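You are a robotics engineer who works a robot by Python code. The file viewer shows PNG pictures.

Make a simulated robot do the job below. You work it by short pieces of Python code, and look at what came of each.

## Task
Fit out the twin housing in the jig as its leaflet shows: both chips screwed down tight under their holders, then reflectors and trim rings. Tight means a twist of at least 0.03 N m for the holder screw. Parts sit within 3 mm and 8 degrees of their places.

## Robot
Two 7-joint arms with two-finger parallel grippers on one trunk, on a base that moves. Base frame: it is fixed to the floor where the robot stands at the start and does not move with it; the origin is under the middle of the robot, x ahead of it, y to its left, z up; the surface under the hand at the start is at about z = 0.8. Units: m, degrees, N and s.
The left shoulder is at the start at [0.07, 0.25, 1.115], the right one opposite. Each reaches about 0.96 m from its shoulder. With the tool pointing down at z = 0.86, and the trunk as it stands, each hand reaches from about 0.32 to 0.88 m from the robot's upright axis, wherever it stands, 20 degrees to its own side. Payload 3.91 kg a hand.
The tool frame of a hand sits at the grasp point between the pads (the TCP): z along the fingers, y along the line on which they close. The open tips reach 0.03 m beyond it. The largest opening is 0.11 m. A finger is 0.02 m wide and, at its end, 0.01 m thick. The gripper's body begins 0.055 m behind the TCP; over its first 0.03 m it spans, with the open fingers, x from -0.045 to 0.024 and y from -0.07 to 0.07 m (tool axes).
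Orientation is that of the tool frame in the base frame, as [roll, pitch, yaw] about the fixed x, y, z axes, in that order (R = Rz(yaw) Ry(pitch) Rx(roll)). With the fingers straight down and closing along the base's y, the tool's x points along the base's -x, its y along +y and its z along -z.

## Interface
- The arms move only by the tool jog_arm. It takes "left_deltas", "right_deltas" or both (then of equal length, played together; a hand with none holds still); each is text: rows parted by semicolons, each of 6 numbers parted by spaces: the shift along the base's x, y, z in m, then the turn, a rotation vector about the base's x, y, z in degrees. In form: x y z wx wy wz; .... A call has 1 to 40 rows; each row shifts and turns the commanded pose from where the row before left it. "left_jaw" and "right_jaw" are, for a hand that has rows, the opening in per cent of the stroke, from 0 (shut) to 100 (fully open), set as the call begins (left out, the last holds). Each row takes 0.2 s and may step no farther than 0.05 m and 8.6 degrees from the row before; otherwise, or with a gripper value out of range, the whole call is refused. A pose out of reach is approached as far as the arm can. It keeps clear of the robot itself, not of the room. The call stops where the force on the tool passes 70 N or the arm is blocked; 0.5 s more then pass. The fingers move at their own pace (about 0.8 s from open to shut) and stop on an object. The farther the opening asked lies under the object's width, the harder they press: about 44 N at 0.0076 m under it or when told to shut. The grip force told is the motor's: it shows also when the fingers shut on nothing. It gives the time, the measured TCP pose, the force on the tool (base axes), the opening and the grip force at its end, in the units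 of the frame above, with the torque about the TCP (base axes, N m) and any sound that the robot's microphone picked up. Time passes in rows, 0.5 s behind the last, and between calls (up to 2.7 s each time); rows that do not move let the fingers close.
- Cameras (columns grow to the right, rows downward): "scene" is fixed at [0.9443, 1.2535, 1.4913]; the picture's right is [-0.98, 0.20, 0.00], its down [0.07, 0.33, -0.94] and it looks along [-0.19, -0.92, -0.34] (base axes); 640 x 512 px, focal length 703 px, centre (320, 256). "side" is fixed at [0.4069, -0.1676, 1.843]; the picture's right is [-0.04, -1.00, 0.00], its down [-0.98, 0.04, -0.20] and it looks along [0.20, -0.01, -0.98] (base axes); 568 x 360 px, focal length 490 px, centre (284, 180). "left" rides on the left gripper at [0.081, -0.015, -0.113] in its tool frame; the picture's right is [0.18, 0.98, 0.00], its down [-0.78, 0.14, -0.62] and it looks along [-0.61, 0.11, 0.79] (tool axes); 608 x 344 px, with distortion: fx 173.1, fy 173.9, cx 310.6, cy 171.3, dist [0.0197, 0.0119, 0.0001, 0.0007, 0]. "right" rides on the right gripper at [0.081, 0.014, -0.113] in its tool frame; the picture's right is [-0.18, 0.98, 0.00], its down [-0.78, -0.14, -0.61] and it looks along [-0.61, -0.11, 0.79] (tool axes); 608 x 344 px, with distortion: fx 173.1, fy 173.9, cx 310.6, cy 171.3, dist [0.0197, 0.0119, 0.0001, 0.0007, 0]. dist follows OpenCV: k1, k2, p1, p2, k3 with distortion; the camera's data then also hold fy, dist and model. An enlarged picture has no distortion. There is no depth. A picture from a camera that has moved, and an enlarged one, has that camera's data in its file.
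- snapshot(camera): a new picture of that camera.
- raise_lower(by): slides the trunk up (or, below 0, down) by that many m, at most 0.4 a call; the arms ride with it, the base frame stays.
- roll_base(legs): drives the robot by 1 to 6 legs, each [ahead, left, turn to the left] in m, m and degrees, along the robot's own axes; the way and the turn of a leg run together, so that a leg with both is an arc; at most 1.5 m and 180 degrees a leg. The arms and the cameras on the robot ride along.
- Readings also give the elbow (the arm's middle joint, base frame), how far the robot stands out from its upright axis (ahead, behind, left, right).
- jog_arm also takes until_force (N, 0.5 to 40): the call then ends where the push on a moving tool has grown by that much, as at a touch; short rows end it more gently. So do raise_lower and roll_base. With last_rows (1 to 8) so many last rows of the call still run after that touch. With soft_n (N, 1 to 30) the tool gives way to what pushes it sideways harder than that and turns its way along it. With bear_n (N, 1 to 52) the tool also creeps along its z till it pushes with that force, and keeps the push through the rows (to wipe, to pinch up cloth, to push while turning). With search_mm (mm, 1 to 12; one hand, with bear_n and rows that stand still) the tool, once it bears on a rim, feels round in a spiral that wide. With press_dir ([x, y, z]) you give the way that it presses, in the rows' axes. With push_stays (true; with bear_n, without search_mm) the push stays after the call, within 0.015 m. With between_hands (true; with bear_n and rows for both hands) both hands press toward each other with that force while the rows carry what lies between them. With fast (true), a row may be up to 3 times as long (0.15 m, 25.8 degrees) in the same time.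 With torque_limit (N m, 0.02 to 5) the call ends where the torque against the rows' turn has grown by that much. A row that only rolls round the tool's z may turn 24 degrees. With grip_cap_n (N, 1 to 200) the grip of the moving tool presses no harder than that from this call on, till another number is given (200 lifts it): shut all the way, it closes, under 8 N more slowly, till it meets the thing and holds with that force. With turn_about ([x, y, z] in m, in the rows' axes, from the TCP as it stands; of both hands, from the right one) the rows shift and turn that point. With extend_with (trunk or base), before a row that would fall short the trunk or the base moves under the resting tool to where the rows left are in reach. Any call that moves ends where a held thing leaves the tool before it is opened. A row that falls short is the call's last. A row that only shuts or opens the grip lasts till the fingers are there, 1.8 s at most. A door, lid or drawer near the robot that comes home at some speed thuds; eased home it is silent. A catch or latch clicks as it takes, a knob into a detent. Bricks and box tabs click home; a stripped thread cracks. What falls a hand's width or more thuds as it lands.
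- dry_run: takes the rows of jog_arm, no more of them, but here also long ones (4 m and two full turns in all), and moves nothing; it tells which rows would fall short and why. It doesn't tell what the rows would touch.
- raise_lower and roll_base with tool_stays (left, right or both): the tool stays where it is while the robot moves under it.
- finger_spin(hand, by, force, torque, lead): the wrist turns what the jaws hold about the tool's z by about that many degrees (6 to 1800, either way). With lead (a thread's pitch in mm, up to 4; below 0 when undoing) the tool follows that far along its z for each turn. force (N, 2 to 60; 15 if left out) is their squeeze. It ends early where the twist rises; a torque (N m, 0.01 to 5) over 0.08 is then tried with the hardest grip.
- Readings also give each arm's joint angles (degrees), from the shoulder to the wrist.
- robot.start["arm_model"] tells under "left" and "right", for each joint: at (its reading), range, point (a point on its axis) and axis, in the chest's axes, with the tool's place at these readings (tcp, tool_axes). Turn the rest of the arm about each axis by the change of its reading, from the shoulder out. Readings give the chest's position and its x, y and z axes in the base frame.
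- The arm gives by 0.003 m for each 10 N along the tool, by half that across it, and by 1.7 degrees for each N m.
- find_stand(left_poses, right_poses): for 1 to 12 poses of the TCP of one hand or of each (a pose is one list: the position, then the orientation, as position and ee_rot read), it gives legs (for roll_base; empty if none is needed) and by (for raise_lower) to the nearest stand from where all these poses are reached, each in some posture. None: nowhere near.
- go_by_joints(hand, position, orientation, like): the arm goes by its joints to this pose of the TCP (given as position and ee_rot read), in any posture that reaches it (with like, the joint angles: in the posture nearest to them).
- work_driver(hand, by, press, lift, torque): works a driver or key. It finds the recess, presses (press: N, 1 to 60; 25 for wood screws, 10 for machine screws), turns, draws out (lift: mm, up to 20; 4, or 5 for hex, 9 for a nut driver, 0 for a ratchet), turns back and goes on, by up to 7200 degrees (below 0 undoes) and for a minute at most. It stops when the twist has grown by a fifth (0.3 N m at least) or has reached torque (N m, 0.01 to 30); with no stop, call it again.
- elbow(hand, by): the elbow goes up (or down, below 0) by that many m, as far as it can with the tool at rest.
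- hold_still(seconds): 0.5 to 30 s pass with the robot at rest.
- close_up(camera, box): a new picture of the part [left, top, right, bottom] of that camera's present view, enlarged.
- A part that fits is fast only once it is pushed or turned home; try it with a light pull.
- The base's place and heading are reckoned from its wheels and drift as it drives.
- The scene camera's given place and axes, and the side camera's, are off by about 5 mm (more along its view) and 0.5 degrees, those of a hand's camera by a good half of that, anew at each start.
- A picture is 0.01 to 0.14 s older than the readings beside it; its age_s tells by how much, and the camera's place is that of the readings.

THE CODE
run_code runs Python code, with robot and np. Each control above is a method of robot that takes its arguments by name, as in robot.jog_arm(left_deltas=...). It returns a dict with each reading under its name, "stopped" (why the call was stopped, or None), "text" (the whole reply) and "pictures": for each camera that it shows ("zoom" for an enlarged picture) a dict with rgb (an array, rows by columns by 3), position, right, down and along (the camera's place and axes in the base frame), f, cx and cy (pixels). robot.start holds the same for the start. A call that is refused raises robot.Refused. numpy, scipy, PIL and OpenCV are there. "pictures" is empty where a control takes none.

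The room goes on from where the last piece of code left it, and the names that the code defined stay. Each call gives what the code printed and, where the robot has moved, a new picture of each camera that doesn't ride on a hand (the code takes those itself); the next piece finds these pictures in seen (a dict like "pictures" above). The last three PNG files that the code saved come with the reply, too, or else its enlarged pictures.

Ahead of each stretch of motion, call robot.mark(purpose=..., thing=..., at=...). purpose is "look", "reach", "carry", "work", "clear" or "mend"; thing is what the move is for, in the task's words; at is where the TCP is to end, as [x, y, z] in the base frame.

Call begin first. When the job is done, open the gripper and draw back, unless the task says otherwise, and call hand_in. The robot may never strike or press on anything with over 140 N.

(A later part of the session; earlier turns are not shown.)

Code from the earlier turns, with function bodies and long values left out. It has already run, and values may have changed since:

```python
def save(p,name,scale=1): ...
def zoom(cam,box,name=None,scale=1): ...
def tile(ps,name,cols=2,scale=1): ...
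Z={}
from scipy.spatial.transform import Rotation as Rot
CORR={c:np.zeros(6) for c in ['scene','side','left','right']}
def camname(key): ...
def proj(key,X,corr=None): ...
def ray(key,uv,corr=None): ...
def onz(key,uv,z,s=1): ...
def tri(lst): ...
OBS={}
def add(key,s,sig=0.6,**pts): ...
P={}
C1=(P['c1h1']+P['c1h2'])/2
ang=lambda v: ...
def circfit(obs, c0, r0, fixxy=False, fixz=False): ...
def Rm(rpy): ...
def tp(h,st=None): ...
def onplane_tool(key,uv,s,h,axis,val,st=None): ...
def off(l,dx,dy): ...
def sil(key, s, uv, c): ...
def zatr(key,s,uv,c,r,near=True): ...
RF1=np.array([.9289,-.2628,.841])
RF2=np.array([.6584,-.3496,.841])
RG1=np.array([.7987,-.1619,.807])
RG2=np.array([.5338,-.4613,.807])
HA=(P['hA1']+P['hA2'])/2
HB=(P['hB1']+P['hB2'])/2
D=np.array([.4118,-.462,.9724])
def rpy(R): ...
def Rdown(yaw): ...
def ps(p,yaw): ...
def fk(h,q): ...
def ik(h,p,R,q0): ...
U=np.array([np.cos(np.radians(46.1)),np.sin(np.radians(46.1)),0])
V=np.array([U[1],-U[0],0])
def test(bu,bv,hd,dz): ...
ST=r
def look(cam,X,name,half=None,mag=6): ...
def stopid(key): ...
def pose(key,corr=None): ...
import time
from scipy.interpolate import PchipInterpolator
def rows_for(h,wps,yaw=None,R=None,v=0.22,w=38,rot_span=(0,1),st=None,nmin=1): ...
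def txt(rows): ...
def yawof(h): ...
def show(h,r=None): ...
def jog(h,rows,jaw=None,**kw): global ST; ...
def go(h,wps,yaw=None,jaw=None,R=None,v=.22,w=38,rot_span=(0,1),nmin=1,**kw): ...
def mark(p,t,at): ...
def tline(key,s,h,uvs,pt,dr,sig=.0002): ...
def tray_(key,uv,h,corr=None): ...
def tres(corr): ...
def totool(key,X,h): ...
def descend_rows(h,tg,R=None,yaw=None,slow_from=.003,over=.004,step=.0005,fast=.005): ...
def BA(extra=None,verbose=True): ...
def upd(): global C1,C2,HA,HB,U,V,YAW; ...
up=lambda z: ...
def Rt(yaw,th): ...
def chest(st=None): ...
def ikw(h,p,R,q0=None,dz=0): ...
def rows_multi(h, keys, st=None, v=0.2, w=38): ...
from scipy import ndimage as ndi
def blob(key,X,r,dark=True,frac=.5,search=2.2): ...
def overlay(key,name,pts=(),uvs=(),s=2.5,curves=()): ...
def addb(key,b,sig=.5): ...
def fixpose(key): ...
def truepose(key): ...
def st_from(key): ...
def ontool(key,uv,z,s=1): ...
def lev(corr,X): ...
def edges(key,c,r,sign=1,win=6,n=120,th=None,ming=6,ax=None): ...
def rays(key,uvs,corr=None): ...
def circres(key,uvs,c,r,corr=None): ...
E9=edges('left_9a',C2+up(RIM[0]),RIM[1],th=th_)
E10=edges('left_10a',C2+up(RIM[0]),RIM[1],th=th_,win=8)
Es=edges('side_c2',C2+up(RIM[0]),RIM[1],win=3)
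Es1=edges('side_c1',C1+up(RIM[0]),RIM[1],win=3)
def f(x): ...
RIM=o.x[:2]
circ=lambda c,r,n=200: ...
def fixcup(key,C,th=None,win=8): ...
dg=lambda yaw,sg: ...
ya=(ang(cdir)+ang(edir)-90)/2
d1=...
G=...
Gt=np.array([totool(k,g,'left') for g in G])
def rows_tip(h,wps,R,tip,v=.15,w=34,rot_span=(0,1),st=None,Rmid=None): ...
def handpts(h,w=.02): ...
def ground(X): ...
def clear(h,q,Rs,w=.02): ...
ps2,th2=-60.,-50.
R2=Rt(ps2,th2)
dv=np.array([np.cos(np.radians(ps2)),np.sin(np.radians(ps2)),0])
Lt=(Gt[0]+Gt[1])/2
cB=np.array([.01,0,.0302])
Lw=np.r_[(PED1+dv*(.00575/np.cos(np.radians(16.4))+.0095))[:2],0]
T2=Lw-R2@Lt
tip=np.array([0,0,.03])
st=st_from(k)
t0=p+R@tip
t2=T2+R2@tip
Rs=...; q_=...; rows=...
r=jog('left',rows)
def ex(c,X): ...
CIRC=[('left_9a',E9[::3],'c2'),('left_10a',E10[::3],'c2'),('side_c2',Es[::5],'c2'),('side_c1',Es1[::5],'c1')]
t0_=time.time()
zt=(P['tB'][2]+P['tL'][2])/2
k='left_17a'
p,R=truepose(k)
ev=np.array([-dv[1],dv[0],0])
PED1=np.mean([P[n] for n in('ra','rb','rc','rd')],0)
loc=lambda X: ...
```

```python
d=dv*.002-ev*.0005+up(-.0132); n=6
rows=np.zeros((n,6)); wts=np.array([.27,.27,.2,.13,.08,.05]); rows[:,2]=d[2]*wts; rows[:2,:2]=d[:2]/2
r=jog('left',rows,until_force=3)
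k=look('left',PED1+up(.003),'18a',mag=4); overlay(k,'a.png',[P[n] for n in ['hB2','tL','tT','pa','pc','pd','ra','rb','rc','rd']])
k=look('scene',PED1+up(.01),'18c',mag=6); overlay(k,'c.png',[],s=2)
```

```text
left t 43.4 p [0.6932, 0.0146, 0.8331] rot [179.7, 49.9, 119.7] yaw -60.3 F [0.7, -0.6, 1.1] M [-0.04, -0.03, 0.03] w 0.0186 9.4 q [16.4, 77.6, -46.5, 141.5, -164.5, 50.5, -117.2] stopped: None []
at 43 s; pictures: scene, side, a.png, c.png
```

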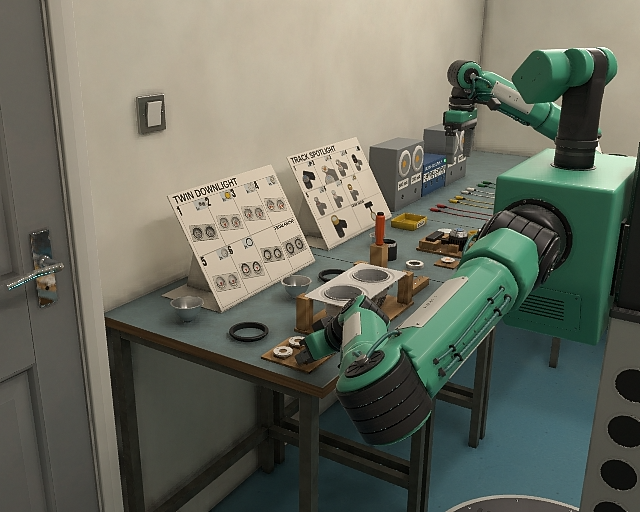

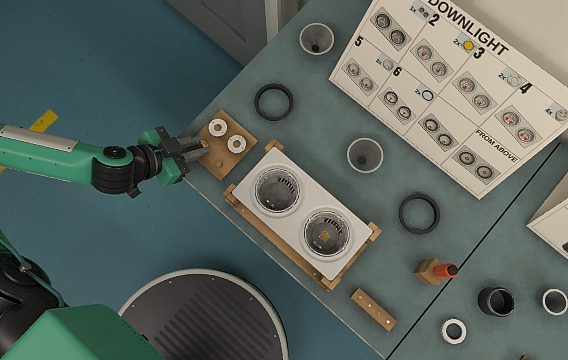

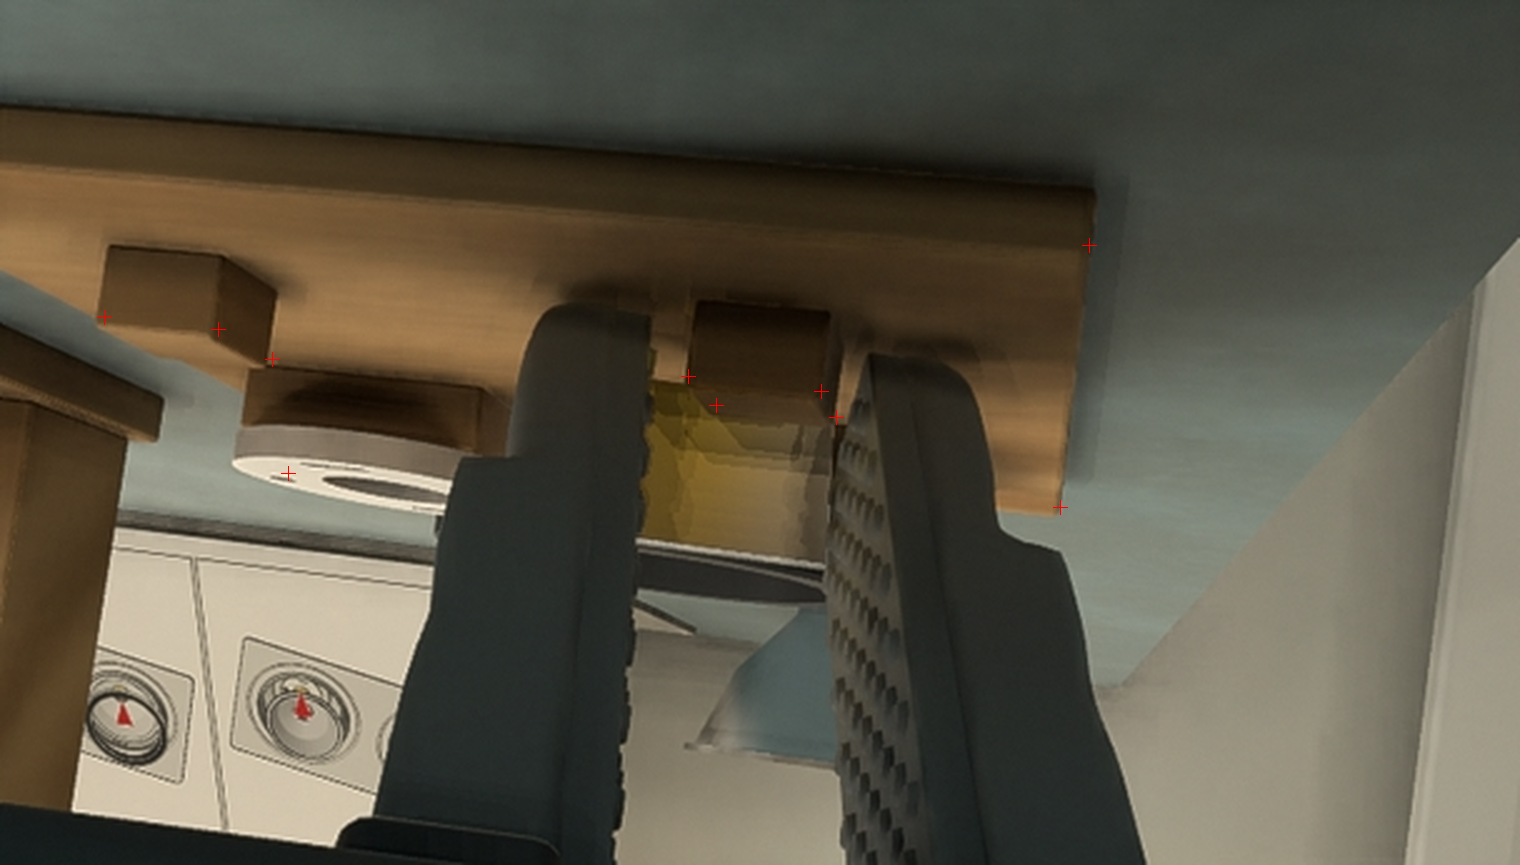

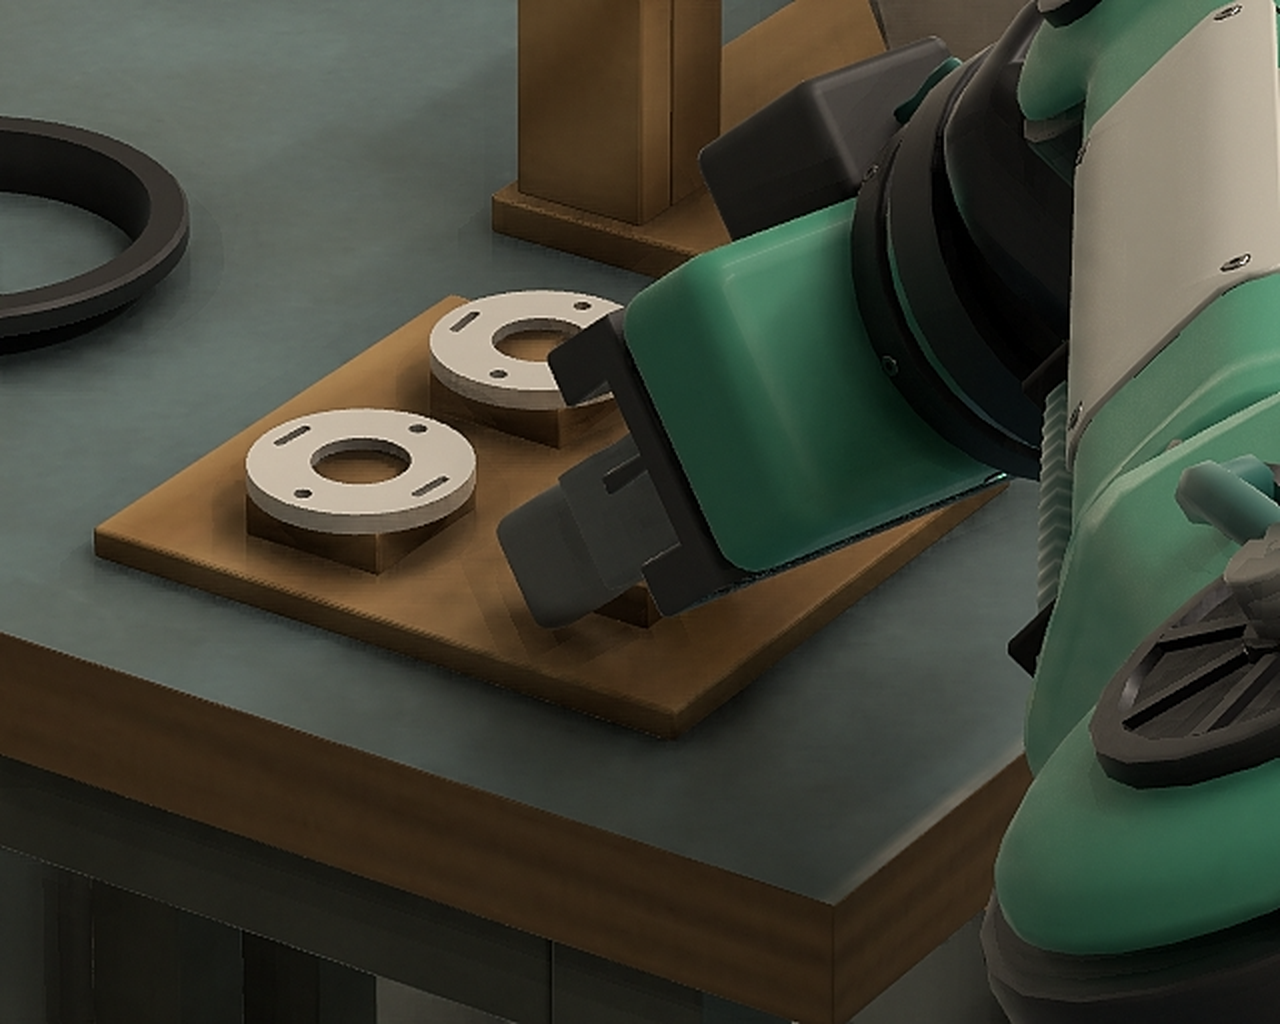

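```python
k='left_18a'; add(k,2.5,sig=.9,tL=(1090,250),tT=(1058,514),pc=(97,324),pd=(215,335),pa=(270,366),hB2=(284,479),rc=(687,383),rd=(822,397)); fixpose(k); p,R=truepose(k)
cl=np.array([loc(p+R@g) for g in Gt]); print(cl,'B',loc(p+R@cB))
if 14.5<cl[:2,0].mean()<17.8 and loc(p+R@cB)[2]<2.2:
    r=jog('left',np.zeros((3,6)),jaw=.028)
    k=look('left',PED1+up(.003),'19a',mag=4); overlay(k,'a.png',[])
    k=look('side',PED1,'19b',mag=6); overlay(k,'b.png',[],s=3)
```

```text
fix [-0.02 -0.49  0.78] [0.06 0.06 0.02] max res 1.3
[[ 15.4 -10.1   5. ]
 [ 15.3   8.8   4.9]
 [  6.7   8.4  21.2]
 [  5.4  -9.8  21.1]] B [ 2.8 -0.9  1.1]
left t 44.3 p [0.6948, 0.0137, 0.8339] rot [179.8, 50.0, 119.8] yaw -60.2 F [0.7, -0.6, 2.4] M [-0.09, 0.01, -0.03] w 0.0283 0.0 q [16.5, 77.6, -46.5, 141.4, -164.5, 50.4, -117.2] stopped: None []
at 44 s; pictures: scene, side, a.png, b.png
```

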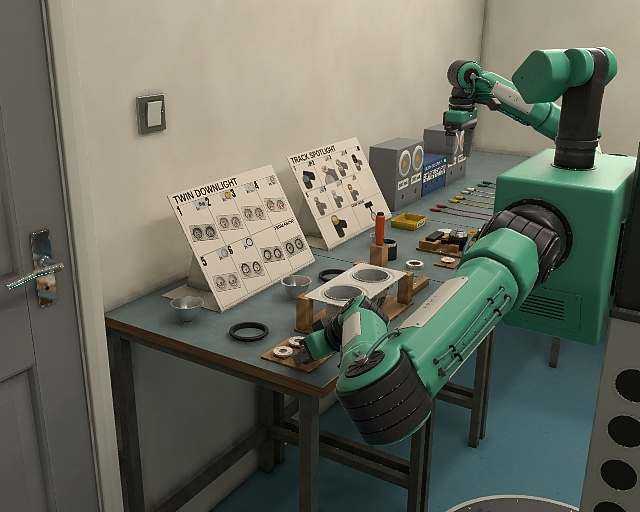

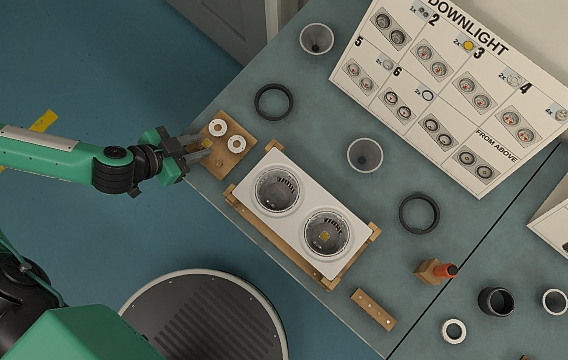

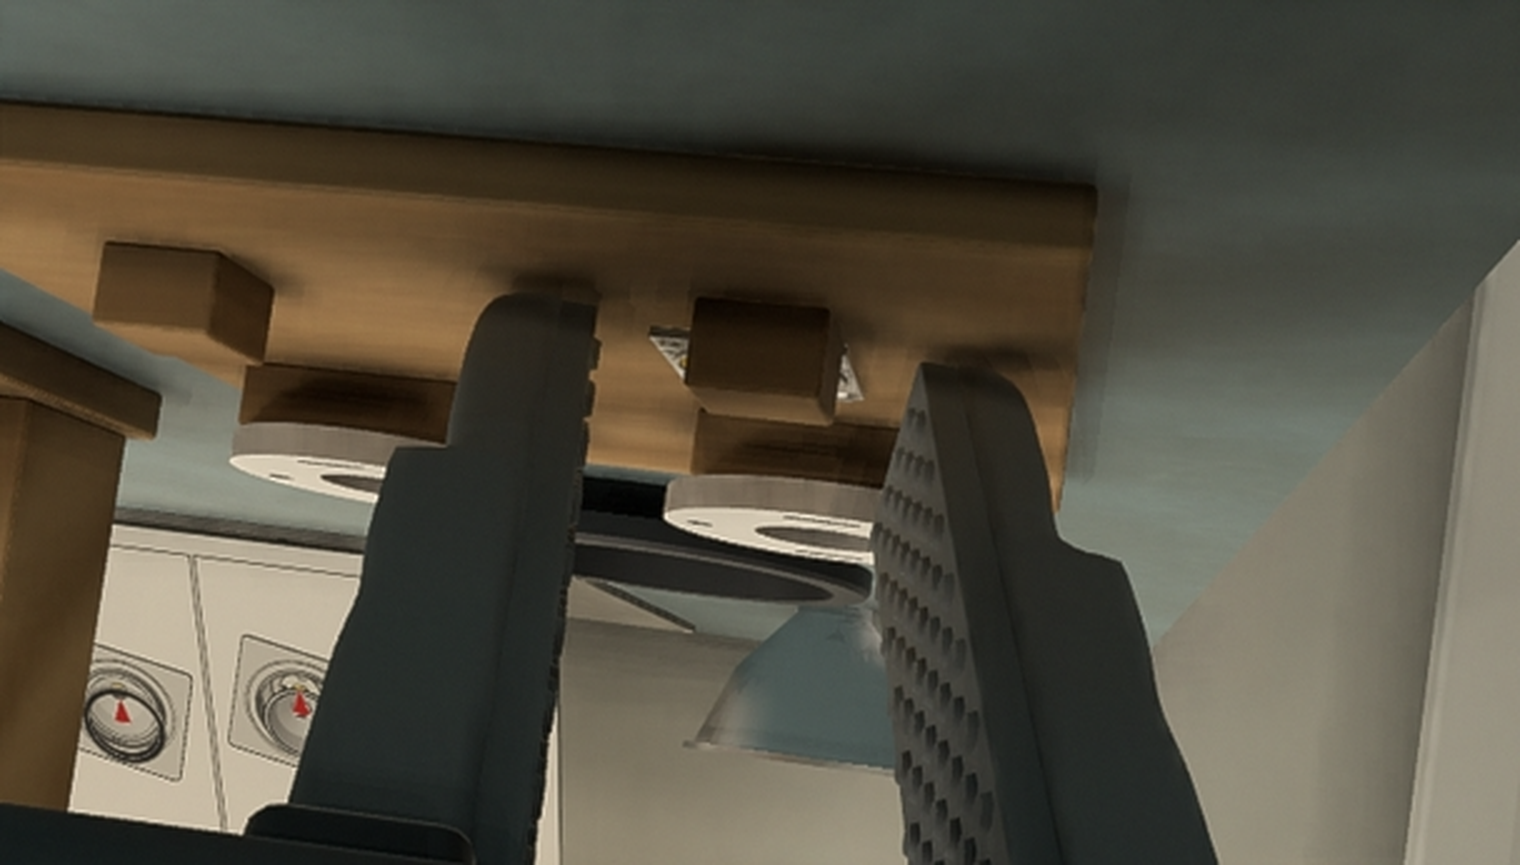

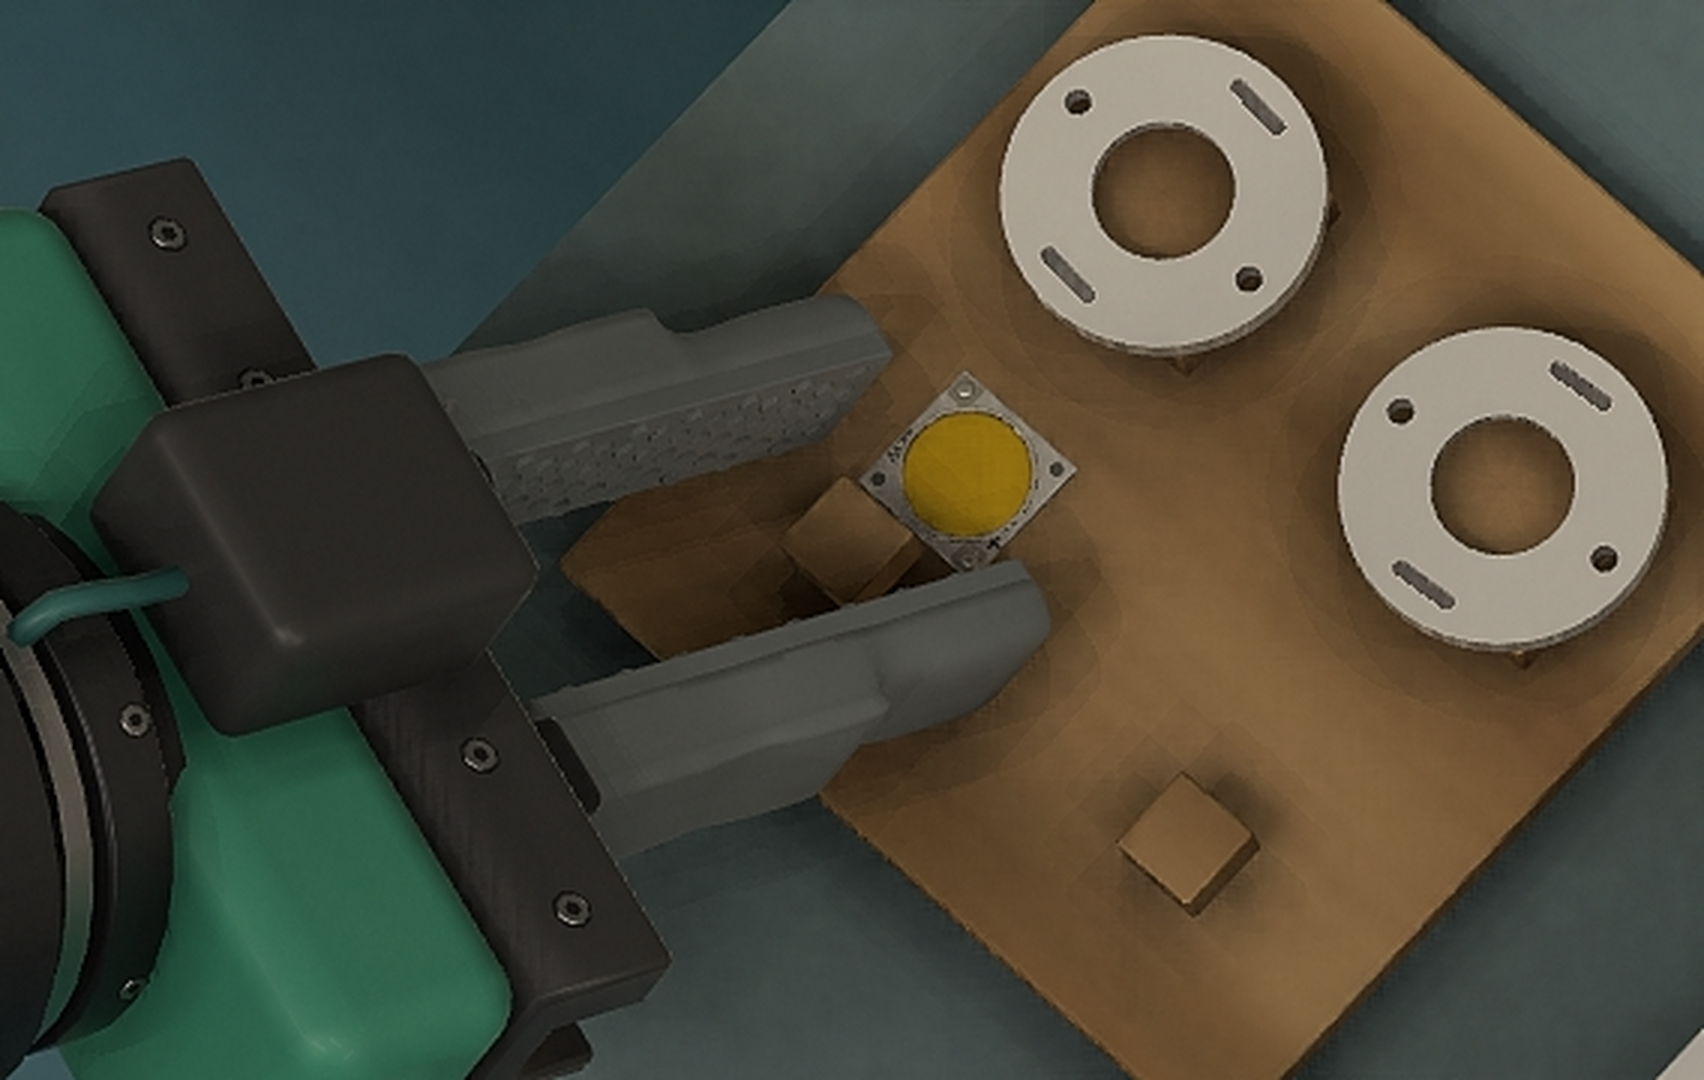

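```python
zc=zt+.0016
P['k3a'],P['k3b']=onz('side_19b',(1057,469),zc,3),onz('side_19b',(878,479),zc,3); K3=(P['k3a']+P['k3b'])/2
y3=ang(P['k3a']-P['k3b'])+45; print(K3,y3,np.linalg.norm(P['k3a']-P['k3b']),(K3-PED1)@U,(K3-PED1)@V)
add('side_19b',3,k3a=(1057,469),k3b=(878,479))
p,R=truepose('left_18a'); t0=p+R@tip; t3=np.r_[K3[:2],zt]
rows,q_,Rs=rows_tip('left',[t0+up(.016),t3+up(.02),t3+up(.012)],Rdown(y3),tip,w=38,rot_span=(.12,.92),st=st_from('left_18a'),Rmid=lambda x:Rt(ps2+(y3-ps2)*x,th2*(1-x)))
print(len(rows),min(clear('left',q_[1:],Rs[1:],.028)),robot.dry_run(left_deltas=txt(rows))['text'][:200])
mark('mend','chip (grip it anew)',t3+up(.03))
r=jog('left',rows)
k=look('left',K3+up(.005),'20a',mag=3)
b={n:blob(k,P[n],.0008,search=4) for n in ['k3a','k3b']}; b.update({n:blob(k,P[n],.0015) for n in ['hA1','hA2','hB1','hB2']}); print(b)
overlay(k,'a.png',[P[n] for n in list(b)+['ra','rb','rc','rd','tL','pa','pb','pc','pd']],b.values())
```

```text
[ 0.7104 -0.0098  0.8063] -43.83778415687648 0.02181563575805232 -0.0030952566605778357 0.01628244991374618
11 (4, (10, -24, 30)) every row is in reach
left t 46.9 p [0.7111, -0.0109, 0.8474] rot [-180.0, 0.2, 135.9] yaw -44.1 F [-0.3, 0.0, 0.2] M [-0.02, -0.02, 0.02] w 0.0283 0.1 q [46.9, 55.0, -49.8, 121.5, -109.0, 103.8, -125.0] stopped: None []
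{'k3a': array([278.7566, 179.2048]), 'k3b': array([332.2596, 146.7811]), 'hA1': array([336.507 , 286.7279]), 'hA2': array([250.3457, 269.3461]), 'hB1': array([182.7348, 260.5275]), 'hB2': array([ 91.2358, 253.8517])}
at 47 s; pictures: scene, side, a.png
```

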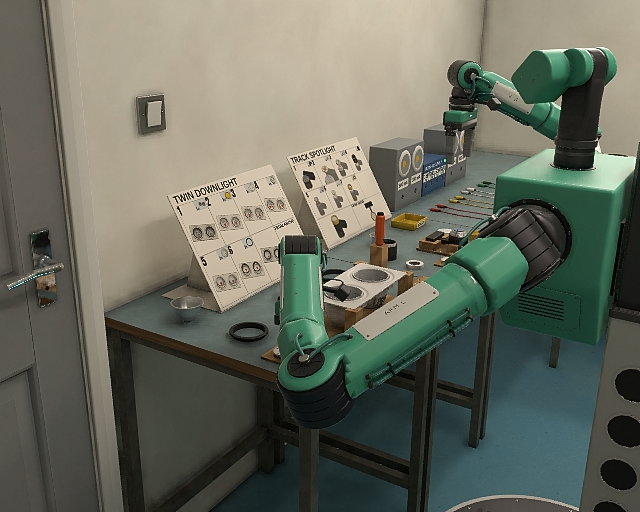

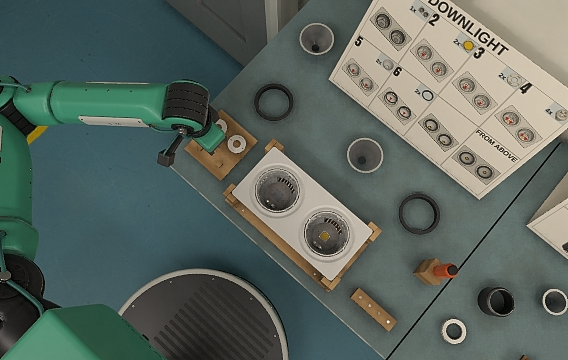

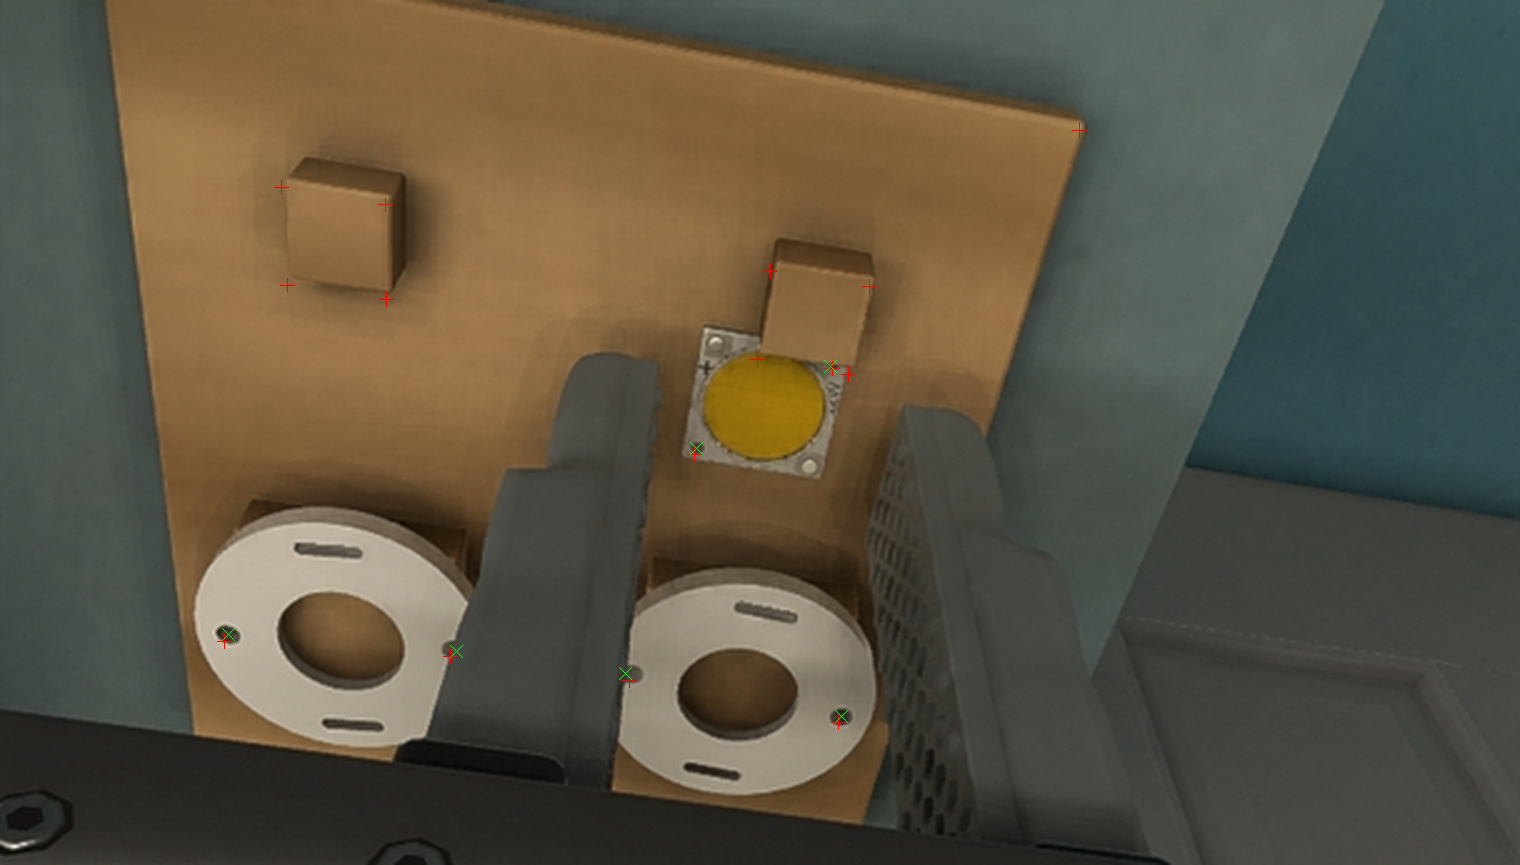

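```python
k='left_20a'; addb(k,{n:b[n] for n in ['hA1','hB2','k3a']}); add(k,2.5,sig=.9,tL=(1083,123),ra=(853,367),rb=(761,351),rc=(774,265),rd=(875,279),pc=(286,178),pd=(392,194),pa=(391,290),pb=(290,277))
fixpose(k); p,R=truepose(k); print(p,rpy(R),r['left_elbow'])
ka=tri([(k,b['k3a']),('side_19b',np.array((1057,469))/3)]); print('chip top',ka,zt,[ (onz(k,uv,zc,2.5)*1000).round(1) for uv in [(706,326),(683,456),(821,479)]])
c_=[onz(k,uv,zc,2.5) for uv in [(706,326),(683,456),(821,479)]]; K3=(c_[0]+c_[2])/2; y3=(ang(c_[1]-c_[0])+ang(c_[2]-c_[1])-90)/2; print(K3,y3)
Tg=np.r_[K3[:2],zt+.030]+.001*V
rows=rows_for('left',[Tg+up(.0008)],y3,v=.03,st=st_from(k)); print(rows.sum(0))
r=jog('left',rows)
r=jog('left',np.zeros((5,6)),bear_n=3,push_stays=True); print(r['text'][-300:])
k=look('left',K3+up(.005),'21a',mag=3)
b={n:blob(k,P[n],.0008,search=4) for n in ['k3a']}; b.update({n:blob(k,P[n],.0015) for n in ['hA1','hB2']}); print(b)
overlay(k,'a.png',[P[n] for n in list(b)+['ra','rb','rc','rd','tL','pa','pb','pc','pd']],b.values())
```

```text
fix [-0.44  0.86  0.04] [-0.02  0.01 -0.05] max res 1.3
[ 0.7112 -0.0101  0.8466] [179.974    0.1561 135.9437] [0.7489, 0.3507, 0.9542]
chip top [ 0.7105 -0.0207  0.8066] 0.804701095324047 [array([697. ,  -9.8, 806.3]), array([710.6, -23.1, 806.3]), array([723.9,  -9.6, 806.3])]
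[ 0.7104 -0.0097  0.8063] -44.44911109312312
[-0.0001 -0.0004 -0.0111  0.0903  0.1299 -0.3929]
left t 47.9 p [0.7118, -0.0102, 0.8369] rot [-180.0, 0.3, 135.9] yaw -44.1 F [1.2, -1.0, 1.6] M [-0.04, -0.03, -0.06] w 0.0283 0.1 q [46.0, 55.0, -50.4, 121.2, -110.2, 102.7, -125.3] stopped: None []
left t 49.4 p [0.7117, -0.01, 0.8369] rot [-179.9, 0.0, 135.5] yaw -44.5 F [-0.3, -0.7, 1.6] M [0.04, -0.01, 0.02] w 0.0284 0.0 q [46.1, 55.0, -50.4, 121.0, -109.9, 102.7, -125.8] stopped: None []
n about the tool's z of: [50.0, -300.0]
trunk travel left (down, up): [-0.546, 0.394]
robot x, y, heading: [0.1695, 0.1126, -43.4]
stands out: [0.532, 0.29, 0.652, 0.706]
chest position: [0.1738, 0.1115, 1.1113]
chest axes: [[0.7257, -0.688, -0.0028], [0.688, 0.7257, 0.0006], [0.0016, -0.0023, 1.0]]
{'k3a': array([274.0673, 184.7362]), 'hA1': array([335.0661, 295.5141]), 'hB2': array([ 78.7341, 263.0961])}
at 49 s; pictures: scene, side, a.png
```

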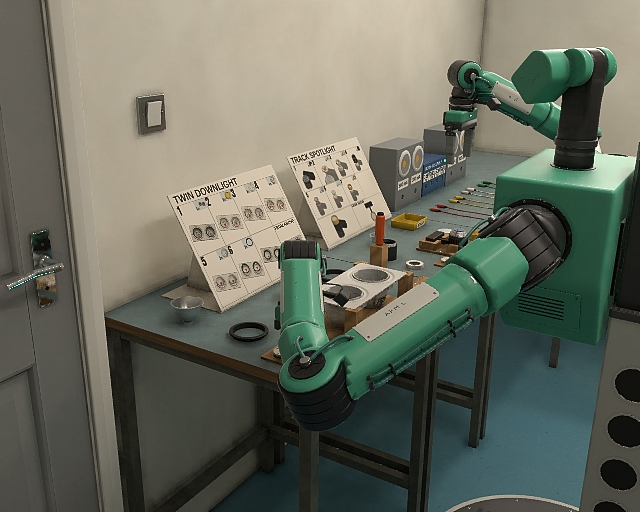

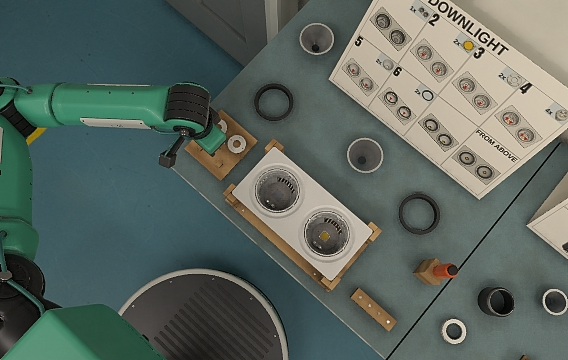

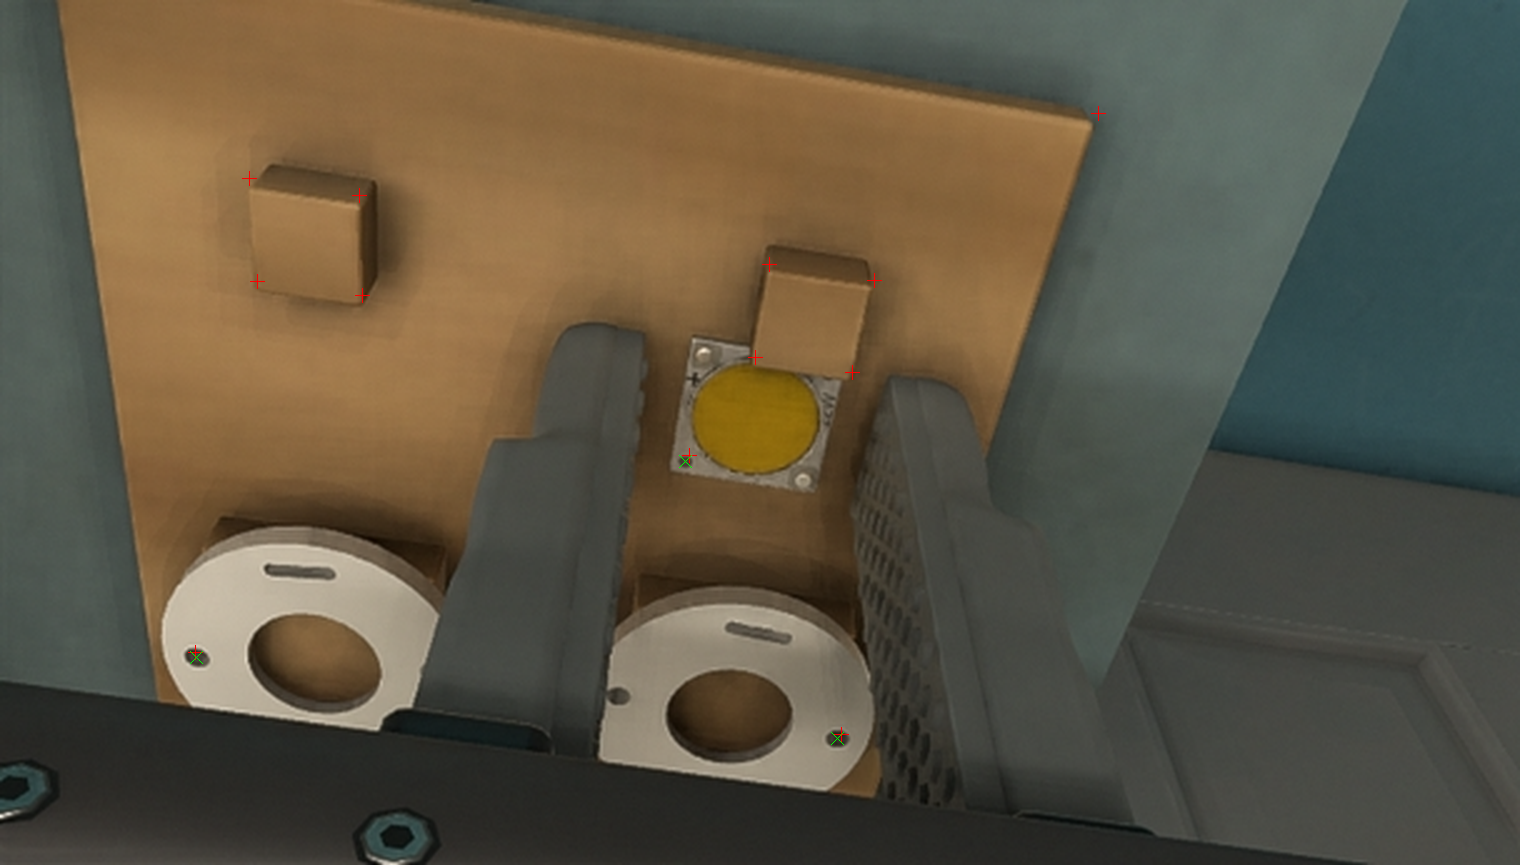

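```python
k='left_21a'; addb(k,b); addb(k,{'hA2':blob(k,P['hA2'],.0015)}); add(k,2.5,sig=.9,tL=(1093,123),ra=(851,379),rb=(752,366),rc=(766,272),rd=(871,288),pc=(250,187),pd=(359,204),pa=(362,304),pb=(258,290))
fixpose(k); p,R=truepose(k); print(p,rpy(R),'chip in tool',totool(k,K3,'left')*1000,'ra',totool(k,P['ra'],'left')*1000)
r=jog('left',np.zeros((7,6)),jaw=0,grip_cap_n=7,bear_n=3)
k=look('left',K3+up(.005),'22a',mag=3)
b={n:blob(k,P[n],.0015) for n in ['hA1','hA2','hB2']}; addb(k,b); fixpose(k); print(truepose(k)[0],'chip in tool',totool(k,K3,'left')*1000)
k=look('left',K3,'22b',mag=6); overlay(k,'a.png',[P['k3a'],P['k3b']])
```

```text
fix [ 0.35 -0.56 -0.87] [ 0.04  0.02 -0.02] max res 2.7
[ 0.7108 -0.0106  0.8359] [-179.8928   -0.0362  135.6237] chip in tool [ 0.835   0.4034 29.6431] ra [11.5009  9.0638 22.8444]
left t 52.0 p [0.712, -0.0099, 0.8369] rot [-179.9, 0.1, 135.7] yaw -44.3 F [1.0, -0.6, 1.0] M [-0.03, 0.0, 0.02] w 0.0182 9.6 q [46.1, 55.0, -50.5, 121.0, -109.9, 102.8, -125.6] stopped: None []
fix [-0.07 -1.46  0.99] [ 0.1  -0.02 -0.39] max res 9.7
[ 0.7104 -0.0112  0.8331] chip in tool [ 1.0061  1.205  26.7937]
at 52 s; pictures: scene, side, a.png
```

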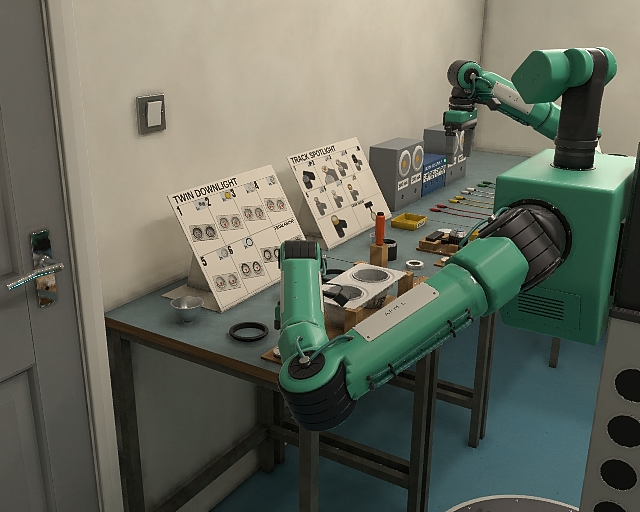

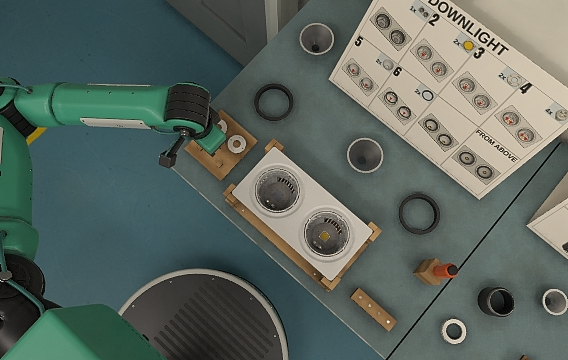

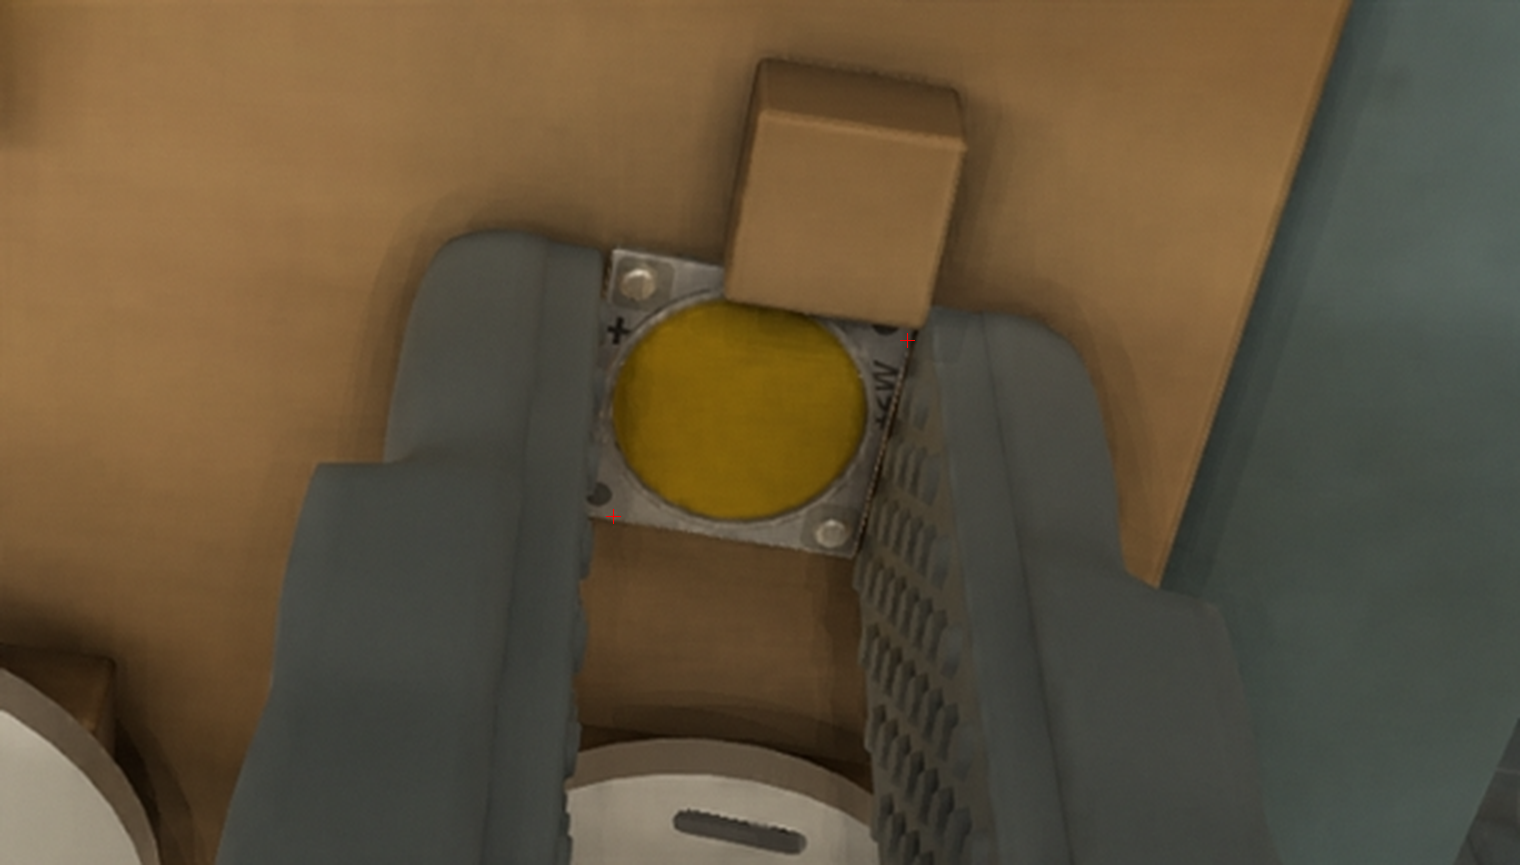

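```python
OBS.pop(('left_22a','hA2'),None); fixpose('left_22a'); p,R=truepose('left_22a'); print(p,totool('left_22a',K3,'left')*1000)
rows=np.zeros((6,6))
for i,(a,z) in enumerate([(.001,.001),(.0012,.0015),(.0005,.0025),(0,.003),(0,.002),(0,.0012)]): rows[i,:3]=a*V+up(z)
mark('mend','chip (onto its pedestal)',np.r_[PED1[:2],zt+.0395])
r=jog('left',rows)
k=look('left',K3+up(.01),'23b',mag=6); overlay(k,'a.png',[])
k=look('left',K3+up(.005),'23a',mag=3)
b={n:blob(k,P[n],.0015) for n in ['hA1','hB2']}; overlay(k,'b.png',[P[n] for n in list(b)+['ra','rb','rc','rd','tL','pa','pb','pc','pd']],b.values())
for kk in ['left_22b','left_23b']:
    g=Z[kk]['rgb'].astype(float); m=(g[...,2]<.25*g[...,0])&(g[...,1]>.7*g[...,0]); lab,n=ndi.label(m); i=np.argmax(np.bincount(lab.ravel())[1:])+1; ys,xs=np.nonzero(lab==i); print(kk,ontool(kk,(xs.mean()+.5,ys.max()+1),.0296)*1000)
```

```text
fix [0.25 0.12 0.1 ] [-0.01  0.01 -0.  ] max res 0.1
[ 0.7114 -0.0114  0.8349] [ 1.8688  0.49   28.6295]
left t 53.7 p [0.7143, -0.0131, 0.8453] rot [179.8, 0.0, 135.6] yaw -44.4 F [-0.3, 1.0, -0.1] M [-0.01, 0.01, -0.03] w 0.0182 9.7 q [50.1, 55.9, -53.7, 120.8, -107.7, 101.9, -124.9] stopped: None []
left_22b [-7.1357  1.5748 29.6   ]
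left_23b [-7.1284  1.5405 29.6   ]
at 54 s; pictures: scene, side, a.png, b.png
```

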